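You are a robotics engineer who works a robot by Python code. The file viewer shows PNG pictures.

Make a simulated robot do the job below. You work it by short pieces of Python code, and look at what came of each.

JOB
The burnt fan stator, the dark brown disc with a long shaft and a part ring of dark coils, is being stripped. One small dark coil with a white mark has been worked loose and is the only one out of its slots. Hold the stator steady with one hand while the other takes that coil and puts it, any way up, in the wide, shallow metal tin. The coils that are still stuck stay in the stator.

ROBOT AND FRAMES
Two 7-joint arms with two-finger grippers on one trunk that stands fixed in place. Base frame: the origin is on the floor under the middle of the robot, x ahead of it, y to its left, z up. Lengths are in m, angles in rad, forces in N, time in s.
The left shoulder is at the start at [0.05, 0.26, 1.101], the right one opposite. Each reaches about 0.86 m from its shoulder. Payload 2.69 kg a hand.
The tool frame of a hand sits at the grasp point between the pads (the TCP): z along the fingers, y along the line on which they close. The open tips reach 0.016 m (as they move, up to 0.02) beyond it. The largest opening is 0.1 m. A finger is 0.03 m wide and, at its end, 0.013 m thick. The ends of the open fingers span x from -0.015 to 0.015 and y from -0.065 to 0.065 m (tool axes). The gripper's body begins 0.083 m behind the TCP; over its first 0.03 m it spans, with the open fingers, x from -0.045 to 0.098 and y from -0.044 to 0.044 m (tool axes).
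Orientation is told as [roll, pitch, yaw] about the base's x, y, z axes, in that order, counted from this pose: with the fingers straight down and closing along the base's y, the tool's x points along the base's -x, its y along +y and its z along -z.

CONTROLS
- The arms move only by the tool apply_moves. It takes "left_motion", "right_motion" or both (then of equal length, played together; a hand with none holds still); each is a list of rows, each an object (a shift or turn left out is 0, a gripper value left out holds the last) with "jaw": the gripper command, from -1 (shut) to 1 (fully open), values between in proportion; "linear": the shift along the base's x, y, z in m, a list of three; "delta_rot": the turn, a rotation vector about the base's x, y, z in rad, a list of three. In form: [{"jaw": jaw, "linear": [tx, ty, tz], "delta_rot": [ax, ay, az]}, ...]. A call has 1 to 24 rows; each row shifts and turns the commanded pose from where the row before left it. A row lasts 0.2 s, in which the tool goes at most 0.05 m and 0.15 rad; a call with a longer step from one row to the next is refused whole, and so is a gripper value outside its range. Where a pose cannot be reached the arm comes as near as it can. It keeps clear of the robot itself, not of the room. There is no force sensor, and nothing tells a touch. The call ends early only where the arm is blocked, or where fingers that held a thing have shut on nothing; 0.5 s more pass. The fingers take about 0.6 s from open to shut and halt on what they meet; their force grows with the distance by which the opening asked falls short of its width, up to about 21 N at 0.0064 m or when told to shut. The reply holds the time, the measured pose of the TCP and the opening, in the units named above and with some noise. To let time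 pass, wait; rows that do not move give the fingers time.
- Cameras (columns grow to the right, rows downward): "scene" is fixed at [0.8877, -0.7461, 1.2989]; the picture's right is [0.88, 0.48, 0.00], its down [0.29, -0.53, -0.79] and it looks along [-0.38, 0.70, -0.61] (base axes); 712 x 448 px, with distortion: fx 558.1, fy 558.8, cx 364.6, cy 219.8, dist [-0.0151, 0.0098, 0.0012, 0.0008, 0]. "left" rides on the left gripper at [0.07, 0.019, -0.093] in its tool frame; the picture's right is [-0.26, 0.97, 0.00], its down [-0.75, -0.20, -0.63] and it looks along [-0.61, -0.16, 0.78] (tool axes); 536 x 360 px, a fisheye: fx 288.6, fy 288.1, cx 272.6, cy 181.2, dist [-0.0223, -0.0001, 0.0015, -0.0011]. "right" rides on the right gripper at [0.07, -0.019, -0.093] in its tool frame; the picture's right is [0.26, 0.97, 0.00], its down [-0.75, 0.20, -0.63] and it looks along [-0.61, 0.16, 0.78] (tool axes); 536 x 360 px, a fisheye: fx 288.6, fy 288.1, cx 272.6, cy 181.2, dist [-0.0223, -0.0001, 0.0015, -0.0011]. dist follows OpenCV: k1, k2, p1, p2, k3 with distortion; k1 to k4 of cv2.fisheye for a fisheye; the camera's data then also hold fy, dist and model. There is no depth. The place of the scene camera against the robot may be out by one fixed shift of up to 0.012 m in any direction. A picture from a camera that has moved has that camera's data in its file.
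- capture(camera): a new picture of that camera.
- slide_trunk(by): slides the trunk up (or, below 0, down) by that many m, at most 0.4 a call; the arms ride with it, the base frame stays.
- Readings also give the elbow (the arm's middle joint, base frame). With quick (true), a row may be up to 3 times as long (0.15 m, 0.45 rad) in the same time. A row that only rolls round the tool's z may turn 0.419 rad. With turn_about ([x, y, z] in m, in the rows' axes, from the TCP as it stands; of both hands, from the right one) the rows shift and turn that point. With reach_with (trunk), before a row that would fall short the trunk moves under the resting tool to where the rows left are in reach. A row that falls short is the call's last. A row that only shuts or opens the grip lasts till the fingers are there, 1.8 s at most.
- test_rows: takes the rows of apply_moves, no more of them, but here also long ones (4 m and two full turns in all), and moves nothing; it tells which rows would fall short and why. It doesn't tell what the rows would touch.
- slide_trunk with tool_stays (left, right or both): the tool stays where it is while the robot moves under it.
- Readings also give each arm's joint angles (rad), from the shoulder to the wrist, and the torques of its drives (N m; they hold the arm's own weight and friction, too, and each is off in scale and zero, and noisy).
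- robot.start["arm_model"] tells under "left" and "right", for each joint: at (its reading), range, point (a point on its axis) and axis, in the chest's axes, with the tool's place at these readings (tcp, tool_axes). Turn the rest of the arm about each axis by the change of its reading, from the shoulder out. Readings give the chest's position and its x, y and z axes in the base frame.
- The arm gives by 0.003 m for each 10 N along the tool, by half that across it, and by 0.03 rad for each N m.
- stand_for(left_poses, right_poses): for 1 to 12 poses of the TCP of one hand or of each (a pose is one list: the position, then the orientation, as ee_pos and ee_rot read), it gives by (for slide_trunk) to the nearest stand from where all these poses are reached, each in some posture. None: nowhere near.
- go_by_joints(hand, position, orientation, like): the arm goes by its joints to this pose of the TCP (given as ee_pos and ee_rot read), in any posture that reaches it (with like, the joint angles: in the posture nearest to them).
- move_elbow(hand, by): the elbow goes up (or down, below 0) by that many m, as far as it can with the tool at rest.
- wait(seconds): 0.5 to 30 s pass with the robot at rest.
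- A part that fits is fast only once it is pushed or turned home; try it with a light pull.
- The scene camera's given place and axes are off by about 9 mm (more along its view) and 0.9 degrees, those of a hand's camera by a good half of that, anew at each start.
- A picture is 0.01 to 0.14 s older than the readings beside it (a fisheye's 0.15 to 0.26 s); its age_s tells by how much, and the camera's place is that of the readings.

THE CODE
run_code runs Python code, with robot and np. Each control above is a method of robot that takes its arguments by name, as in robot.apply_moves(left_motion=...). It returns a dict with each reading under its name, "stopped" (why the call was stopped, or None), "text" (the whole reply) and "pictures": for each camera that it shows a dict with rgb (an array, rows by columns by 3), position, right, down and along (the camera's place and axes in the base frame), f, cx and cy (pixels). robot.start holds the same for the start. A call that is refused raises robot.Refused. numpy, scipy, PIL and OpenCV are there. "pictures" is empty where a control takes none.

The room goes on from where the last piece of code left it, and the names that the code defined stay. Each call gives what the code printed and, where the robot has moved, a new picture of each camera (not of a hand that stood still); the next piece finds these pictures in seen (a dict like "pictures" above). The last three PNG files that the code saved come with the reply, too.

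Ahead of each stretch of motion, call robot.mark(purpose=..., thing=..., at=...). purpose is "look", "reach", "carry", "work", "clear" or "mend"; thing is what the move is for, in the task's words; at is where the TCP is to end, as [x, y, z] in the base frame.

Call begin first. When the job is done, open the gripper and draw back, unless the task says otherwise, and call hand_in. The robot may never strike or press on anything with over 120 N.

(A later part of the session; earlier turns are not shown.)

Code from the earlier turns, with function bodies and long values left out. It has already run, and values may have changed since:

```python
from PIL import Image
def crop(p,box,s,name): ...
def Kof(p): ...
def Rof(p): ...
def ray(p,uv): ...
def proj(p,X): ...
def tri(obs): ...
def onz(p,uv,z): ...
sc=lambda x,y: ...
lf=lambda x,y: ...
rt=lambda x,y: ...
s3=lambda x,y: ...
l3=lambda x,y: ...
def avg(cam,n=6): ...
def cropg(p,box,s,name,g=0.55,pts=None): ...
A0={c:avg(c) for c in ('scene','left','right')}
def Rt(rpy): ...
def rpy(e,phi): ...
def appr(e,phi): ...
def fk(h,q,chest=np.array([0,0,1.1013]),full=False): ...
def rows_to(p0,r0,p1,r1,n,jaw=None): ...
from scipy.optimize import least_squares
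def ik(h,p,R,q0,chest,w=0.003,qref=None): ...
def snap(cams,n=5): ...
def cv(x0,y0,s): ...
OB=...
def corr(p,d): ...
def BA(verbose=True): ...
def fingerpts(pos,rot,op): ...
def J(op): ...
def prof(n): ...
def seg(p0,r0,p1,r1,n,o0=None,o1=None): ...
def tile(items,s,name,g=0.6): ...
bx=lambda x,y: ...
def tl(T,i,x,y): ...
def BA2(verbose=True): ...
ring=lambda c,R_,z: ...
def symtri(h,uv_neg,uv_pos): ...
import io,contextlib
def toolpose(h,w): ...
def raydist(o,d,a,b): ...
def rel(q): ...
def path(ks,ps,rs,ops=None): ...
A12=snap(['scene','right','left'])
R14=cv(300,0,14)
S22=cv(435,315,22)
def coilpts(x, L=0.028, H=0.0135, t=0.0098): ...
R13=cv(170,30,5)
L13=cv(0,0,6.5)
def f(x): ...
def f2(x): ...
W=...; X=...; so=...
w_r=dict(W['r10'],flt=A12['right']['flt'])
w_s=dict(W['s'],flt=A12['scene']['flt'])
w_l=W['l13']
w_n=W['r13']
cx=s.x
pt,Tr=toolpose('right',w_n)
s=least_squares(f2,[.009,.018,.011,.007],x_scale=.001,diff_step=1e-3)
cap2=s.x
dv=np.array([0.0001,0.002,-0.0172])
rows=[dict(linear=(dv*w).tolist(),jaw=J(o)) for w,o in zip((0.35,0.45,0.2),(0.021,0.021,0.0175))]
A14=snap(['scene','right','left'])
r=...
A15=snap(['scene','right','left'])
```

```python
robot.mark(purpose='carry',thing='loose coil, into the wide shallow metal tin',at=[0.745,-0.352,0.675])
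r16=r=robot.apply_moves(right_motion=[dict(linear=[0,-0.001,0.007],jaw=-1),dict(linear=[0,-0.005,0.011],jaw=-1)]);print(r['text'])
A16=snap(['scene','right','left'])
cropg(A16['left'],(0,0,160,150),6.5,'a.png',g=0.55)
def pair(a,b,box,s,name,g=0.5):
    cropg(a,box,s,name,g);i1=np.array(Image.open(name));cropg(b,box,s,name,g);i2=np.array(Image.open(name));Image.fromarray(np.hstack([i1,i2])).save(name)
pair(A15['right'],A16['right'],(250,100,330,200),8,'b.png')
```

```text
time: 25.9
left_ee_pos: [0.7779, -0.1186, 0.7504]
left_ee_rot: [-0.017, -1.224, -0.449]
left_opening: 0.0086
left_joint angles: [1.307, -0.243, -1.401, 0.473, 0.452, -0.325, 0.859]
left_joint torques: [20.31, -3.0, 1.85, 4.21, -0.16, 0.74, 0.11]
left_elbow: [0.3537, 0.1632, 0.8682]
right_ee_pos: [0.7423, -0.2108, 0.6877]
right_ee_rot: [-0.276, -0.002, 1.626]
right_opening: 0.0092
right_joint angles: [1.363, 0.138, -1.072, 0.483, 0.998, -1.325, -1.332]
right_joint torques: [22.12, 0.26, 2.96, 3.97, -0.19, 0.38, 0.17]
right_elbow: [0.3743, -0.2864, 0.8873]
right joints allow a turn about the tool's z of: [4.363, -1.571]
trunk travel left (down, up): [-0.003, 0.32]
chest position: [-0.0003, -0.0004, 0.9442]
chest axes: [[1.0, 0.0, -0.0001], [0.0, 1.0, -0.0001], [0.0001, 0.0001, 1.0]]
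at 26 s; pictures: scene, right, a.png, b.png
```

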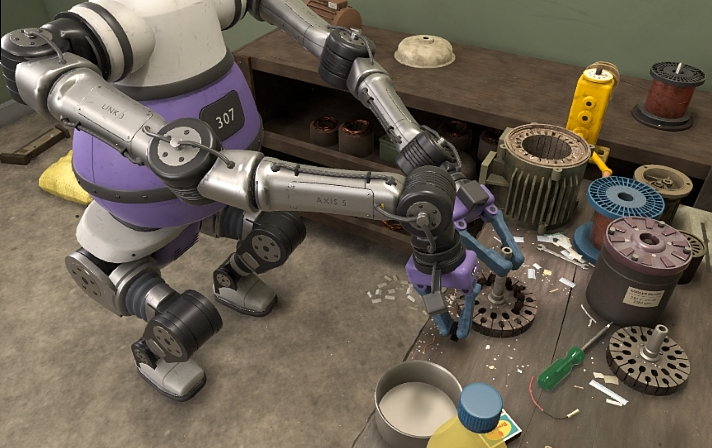

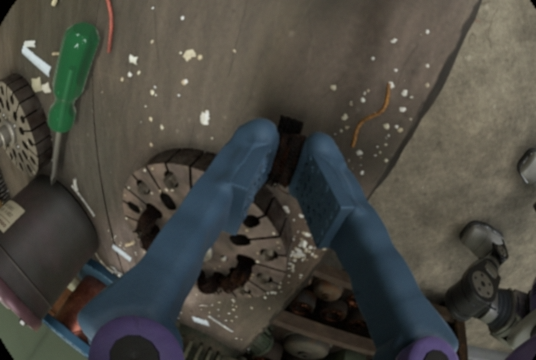

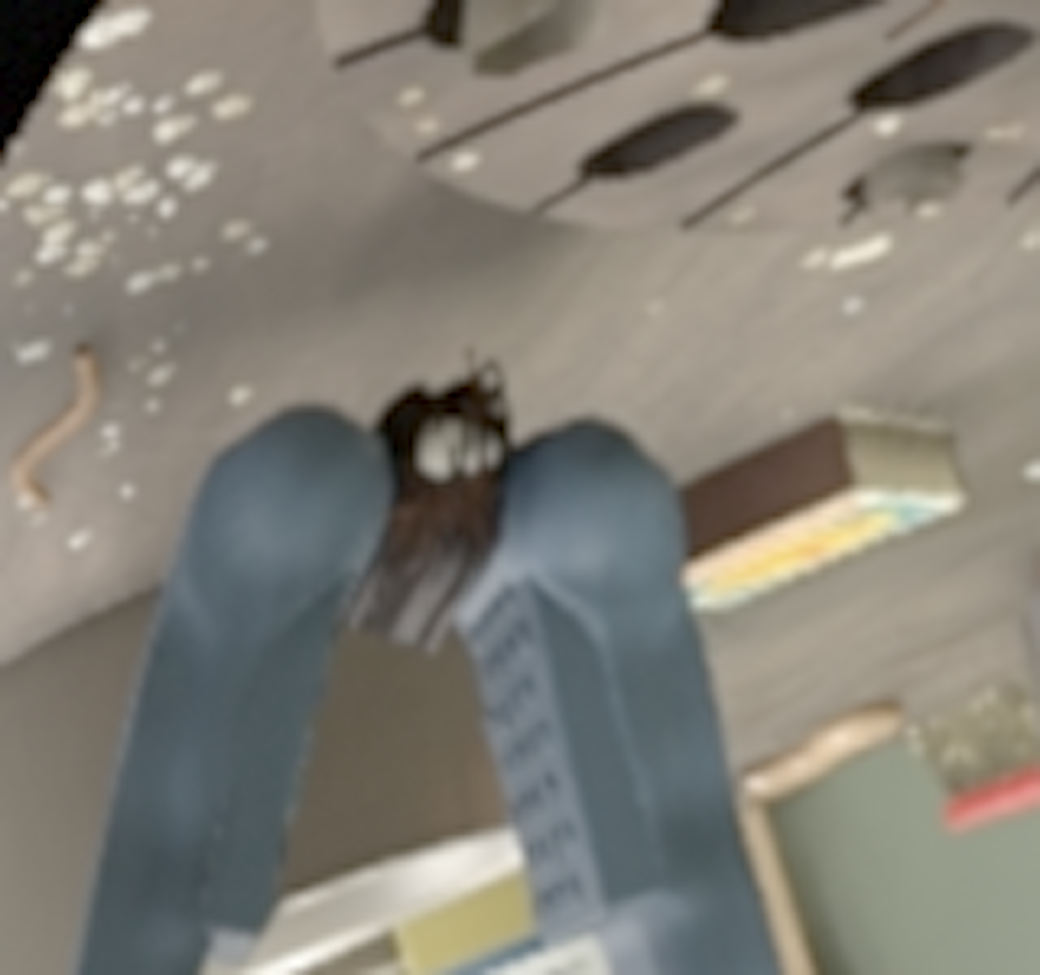

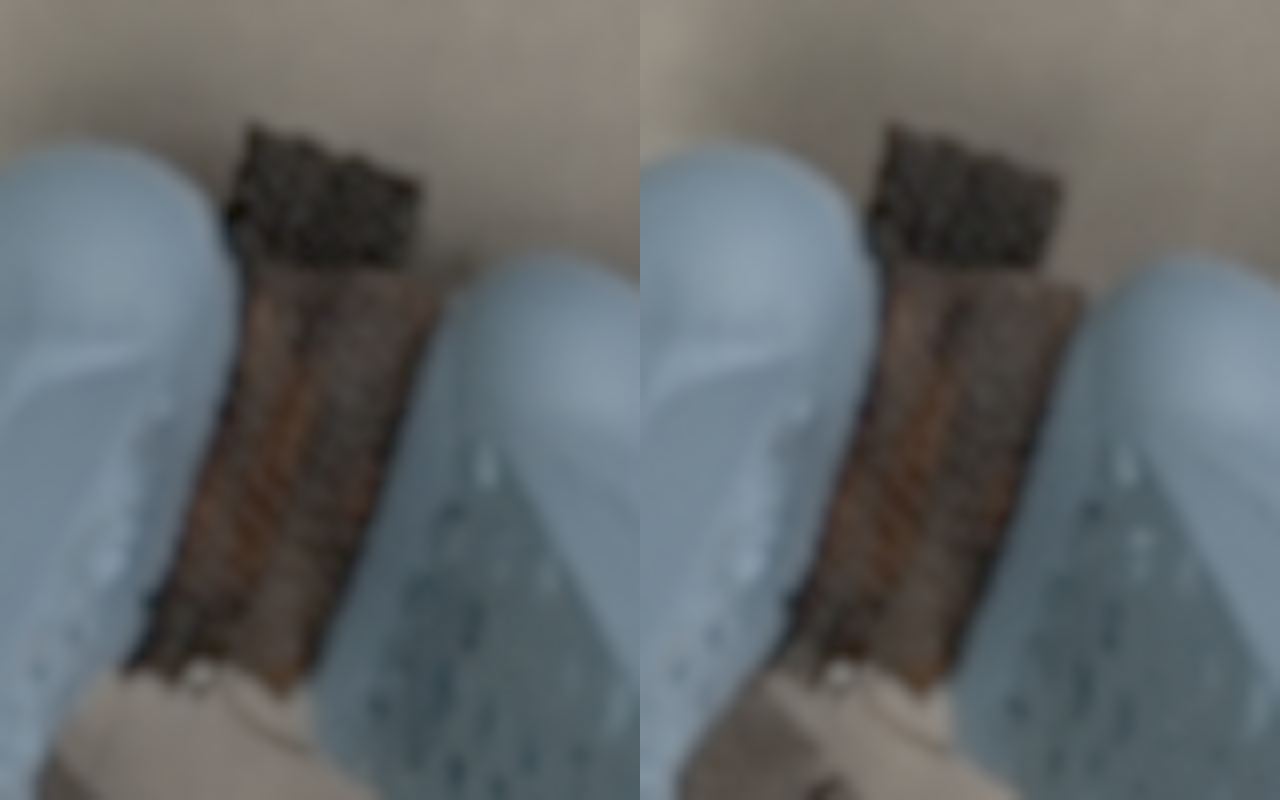

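```python
p0=np.array(r['right_ee_pos']);r0_=np.array(r['right_ee_rot']);rT=[np.radians(-22),0,np.radians(90)]
end=np.array([0.7535,-0.352,0.6765])
carry=path([0,3,5,7,9,11],[p0,[0.746,-0.258,0.730],[0.750,-0.315,0.736],[0.7535,-0.349,0.722],[0.7535,-0.352,0.692],end],[r0_,(r0_+rT)/2,rT,rT,rT,rT])
for x in carry: x['jaw']=-1
print(p0+np.cumsum([x['linear'] for x in carry],0))
t=robot.test_rows(right_motion=carry)['text'];print(t)
if t.startswith('every row'):
    robot.mark(purpose='carry',thing='loose coil, into the wide shallow metal tin',at=end.tolist())
    r17=r=robot.apply_moves(right_motion=carry);print(r['text'])
    A17=snap(['scene','right','left'])
    cropg(A17['right'],(130,10,450,270),3.6,'a.png',g=0.7)
    cropg(A17['scene'],(350,300,510,448),6.5,'b.png',g=0.8)
```

```text
[[ 0.743 -0.222  0.707]
 [ 0.745 -0.238  0.722]
 [ 0.746 -0.258  0.73 ]
 [ 0.748 -0.286  0.734]
 [ 0.75  -0.315  0.736]
 [ 0.752 -0.337  0.731]
 [ 0.753 -0.349  0.722]
 [ 0.753 -0.351  0.707]
 [ 0.753 -0.352  0.692]
 [ 0.753 -0.352  0.683]
 [ 0.753 -0.352  0.677]]
every row is in reach
time: 28.6
left_ee_pos: [0.7779, -0.1186, 0.7504]
left_ee_rot: [-0.017, -1.224, -0.449]
left_opening: 0.0086
left_joint angles: [1.306, -0.244, -1.401, 0.469, 0.452, -0.323, 0.859]
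left_joint torques: [20.28, -2.77, 1.37, 4.51, -0.07, 0.67, 0.17]
left_elbow: [0.3537, 0.1632, 0.8682]
right_ee_pos: [0.7537, -0.3522, 0.6751]
right_ee_rot: [-0.391, 0.001, 1.565]
right_opening: 0.0092
right_joint angles: [1.306, 0.372, -1.023, 0.538, 1.021, -1.187, -1.463]
right_joint torques: [21.33, 1.28, 3.29, 2.91, -0.23, 0.54, 0.08]
right_elbow: [0.3527, -0.3638, 0.8729]
right joints allow a turn about the tool's z of: [4.538, -1.571]
trunk travel left (down, up): [-0.003, 0.32]
chest position: [-0.0001, -0.0008, 0.9452]
chest axes: [[1.0, 0.0, 0.0], [0.0, 1.0, 0.0], [0.0, 0.0, 1.0]]
at 29 s; pictures: scene, right, a.png, b.png
```

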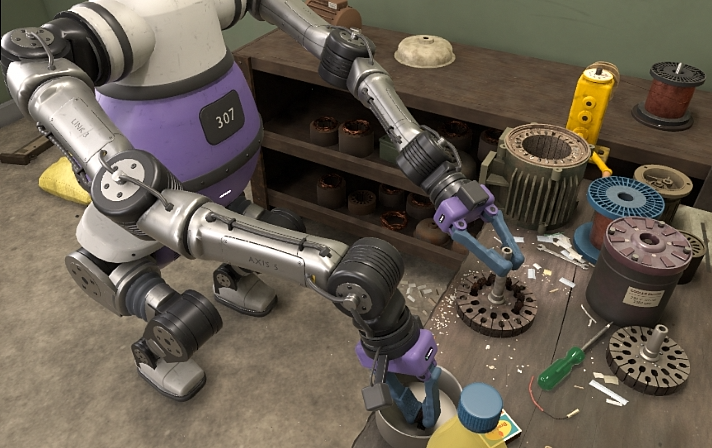

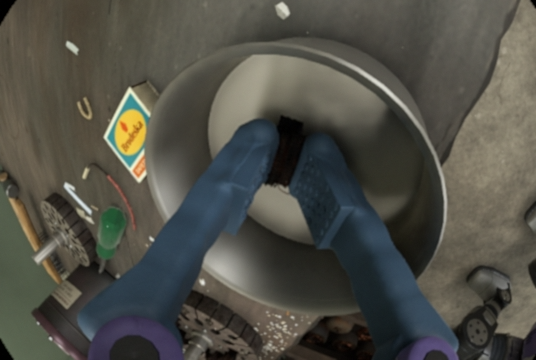

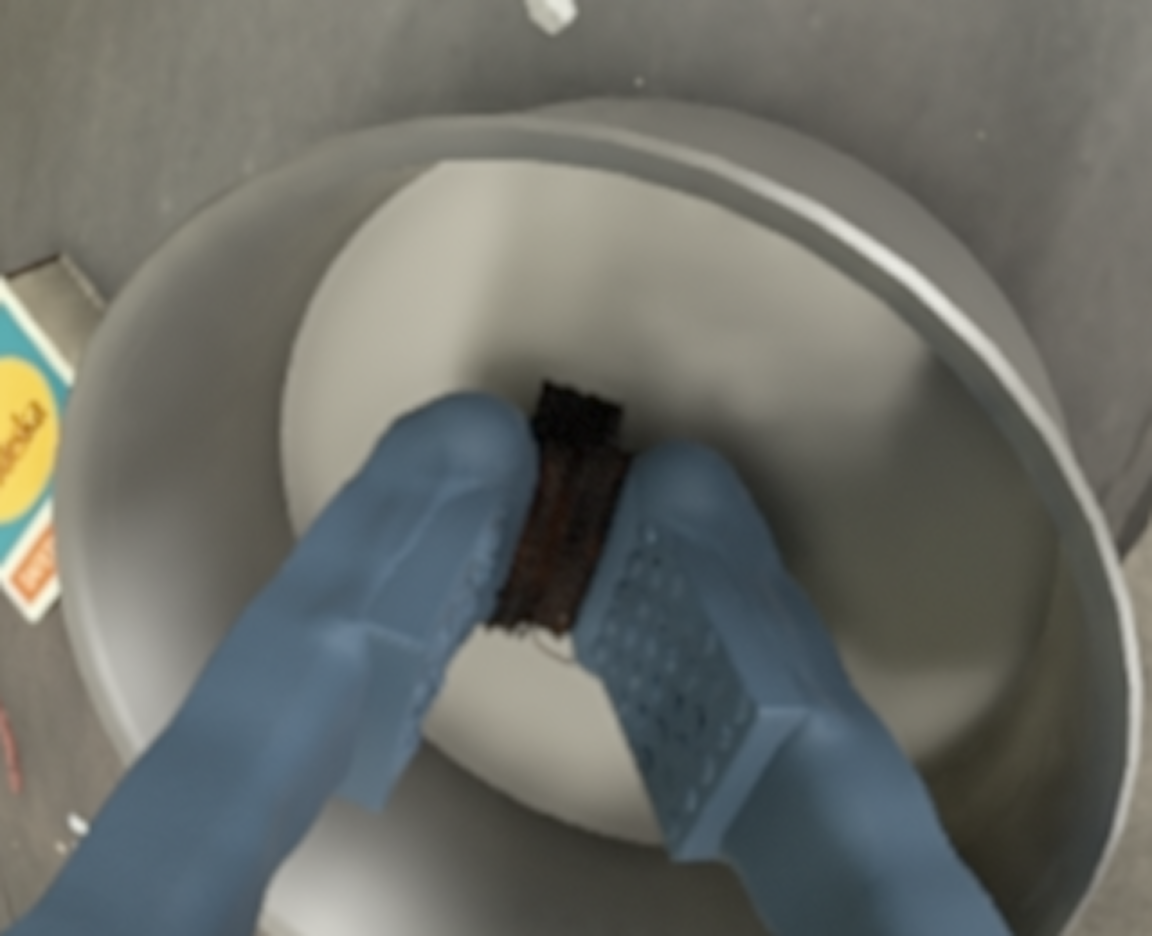

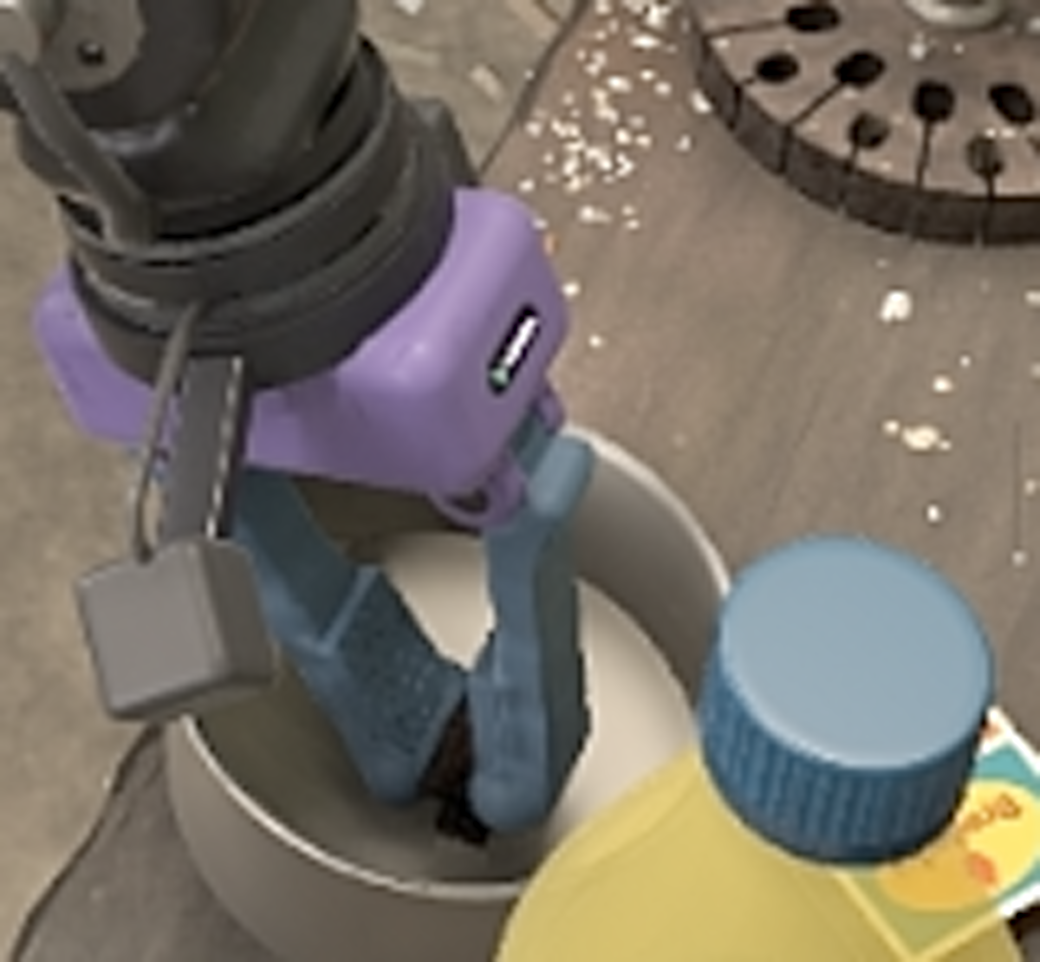

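```python
p0=np.array(r['right_ee_pos']);r0_=np.array(r['right_ee_rot'])
Rr=path([0,1,2,3,6,12],[p0,p0+[0,0,0.001],p0+[0,0,0.004],p0+[0,0,0.014],p0+[-0.008,0,0.085],[0.665,-0.352,0.84]],[r0_]*6,[0.009,0.016,0.022,0.022,0.026,0.1])
l0=np.array(r['left_ee_pos']);lr=np.array(r['left_ee_rot']);a=appr(20,-26)
Lr=path([0,3,4,6,8,12],[l0,l0,l0,l0,l0-0.04*a,l0-0.14*a+[0,0,0.03]],[lr]*6,[0.0055,0.0055,0.018,0.045,0.06,0.1])
for x in Lr[:3]: x.pop('jaw')
t=robot.test_rows(right_motion=Rr,left_motion=Lr)['text'];print(t)
if t.startswith('every row'):
    robot.mark(purpose='clear',thing='coil in the tin, and the fan stator',at=[0.665,-0.352,0.84])
    r18=r=robot.apply_moves(right_motion=Rr,left_motion=Lr);print(r['text'])
    A18=snap(['scene','right','left'])
    pair(A0['scene'],A18['scene'],(360,230,560,448),3.6,'a.png',g=0.8)
    cropg(A18['scene'],(380,380,470,448),10,'b.png',g=0.8)
    d=np.abs(A0['scene']['flt']*A18['scene']['flt'][100:,560:].mean()/A0['scene']['flt'][100:,560:].mean()-A18['scene']['flt']).mean(2)
    Image.fromarray(np.clip(d*4,0,255).astype(np.uint8)).resize((1424,896)).save('c.png')
```

```text
every row is in reach
time: 31.6
left_ee_pos: [0.6618, -0.0634, 0.8277]
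left_ee_rot: [-0.03, -1.225, -0.439]
left_opening: 0.0999
left_joint angles: [1.269, 0.229, -1.314, 1.508, 0.298, -0.892, 1.051]
left_joint torques: [18.73, -2.34, 5.76, 3.81, -0.42, 0.54, 0.06]
left_elbow: [0.3618, 0.3152, 0.8505]
right_ee_pos: [0.6645, -0.3511, 0.8407]
right_ee_rot: [-0.393, 0.001, 1.57]
right_opening: 0.0997
right_joint angles: [1.398, 0.71, -0.986, 1.253, 1.114, -1.611, -1.162]
right_joint torques: [18.72, 1.6, 6.91, 2.39, -0.18, 0.37, 0.15]
right_elbow: [0.31, -0.4621, 0.9111]
left joints allow a turn about the tool's z of: [5.585, -2.269]
right joints allow a turn about the tool's z of: [5.236, -1.745]
trunk travel left (down, up): [-0.003, 0.32]
chest position: [-0.0002, -0.0008, 0.945]
chest axes: [[1.0, 0.0, 0.0001], [0.0, 1.0, 0.0], [-0.0001, 0.0, 1.0]]
at 32 s; pictures: scene, right, left, a.png, b.png, c.png
```

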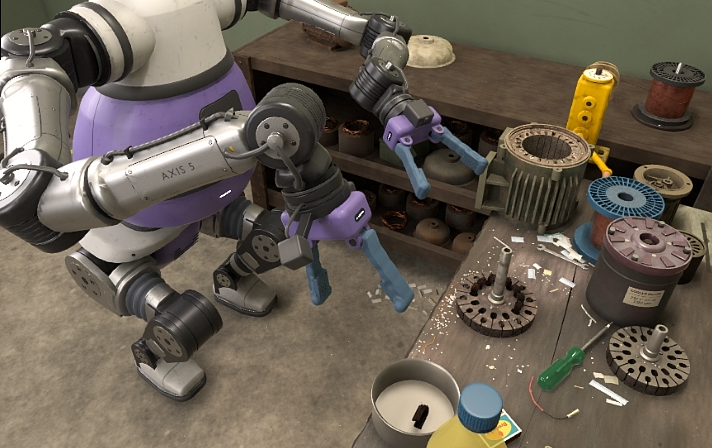

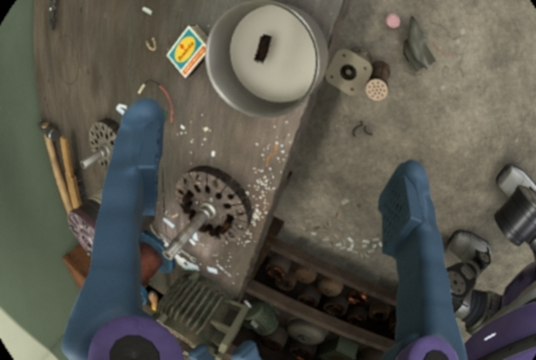

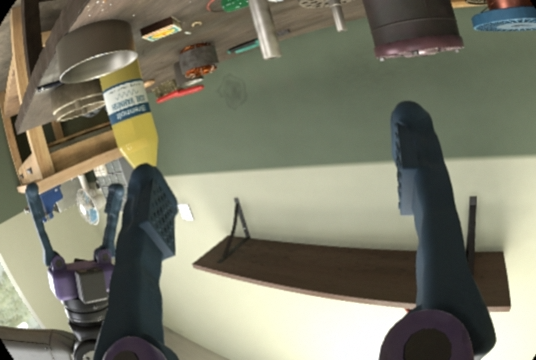

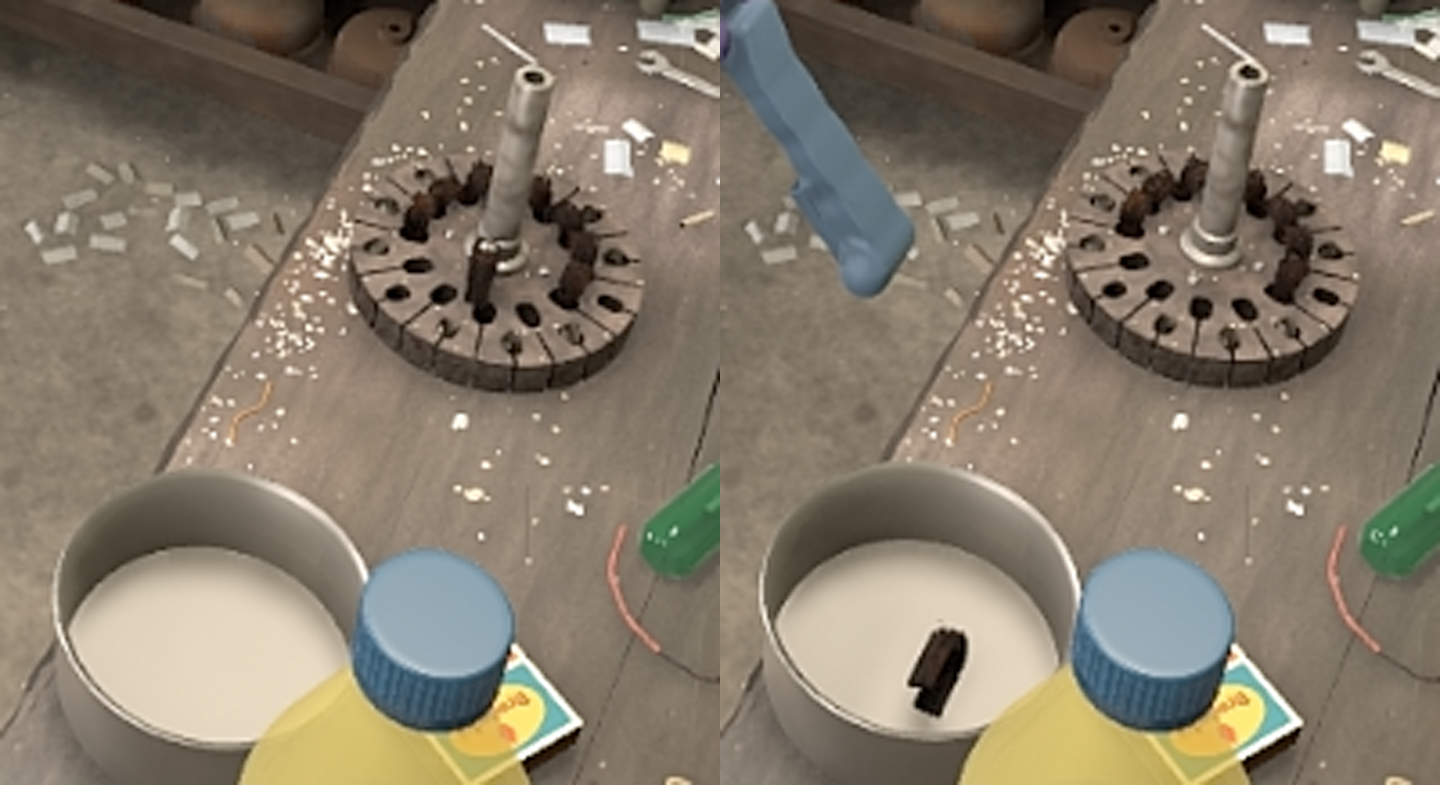

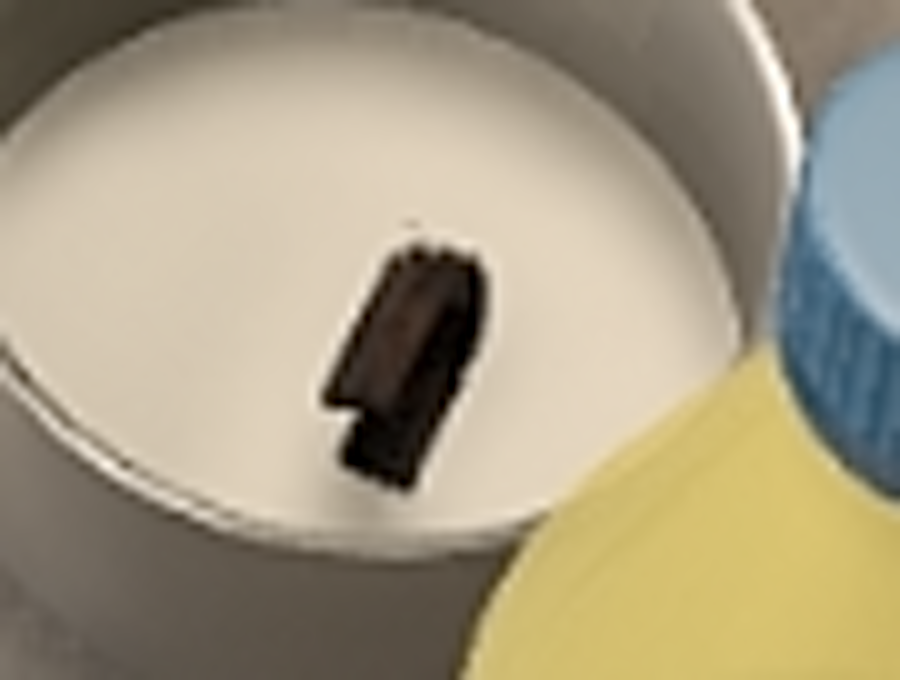

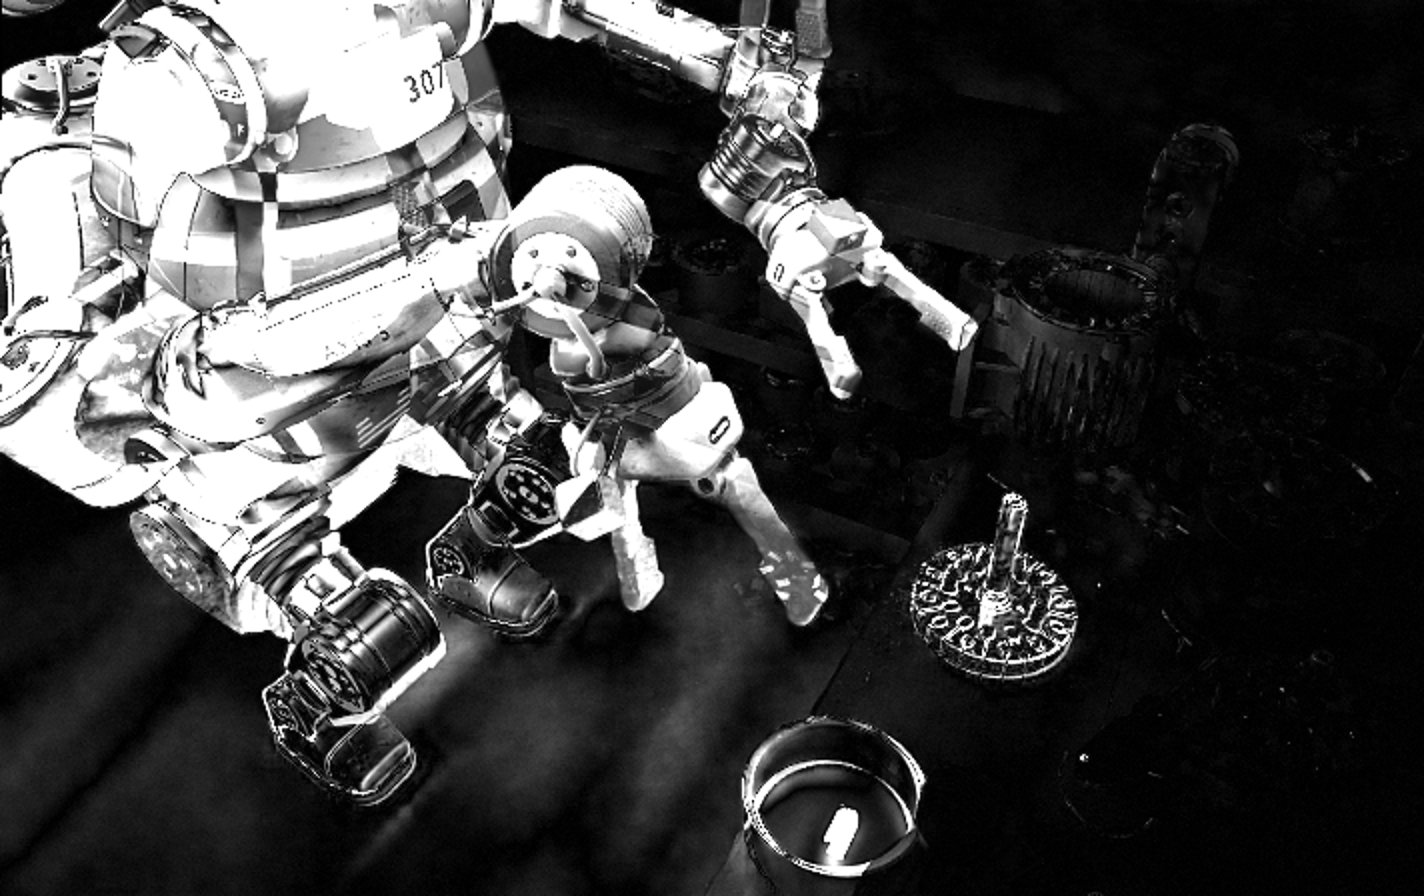

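Request:
hand_in()

```text
Handed in.
```

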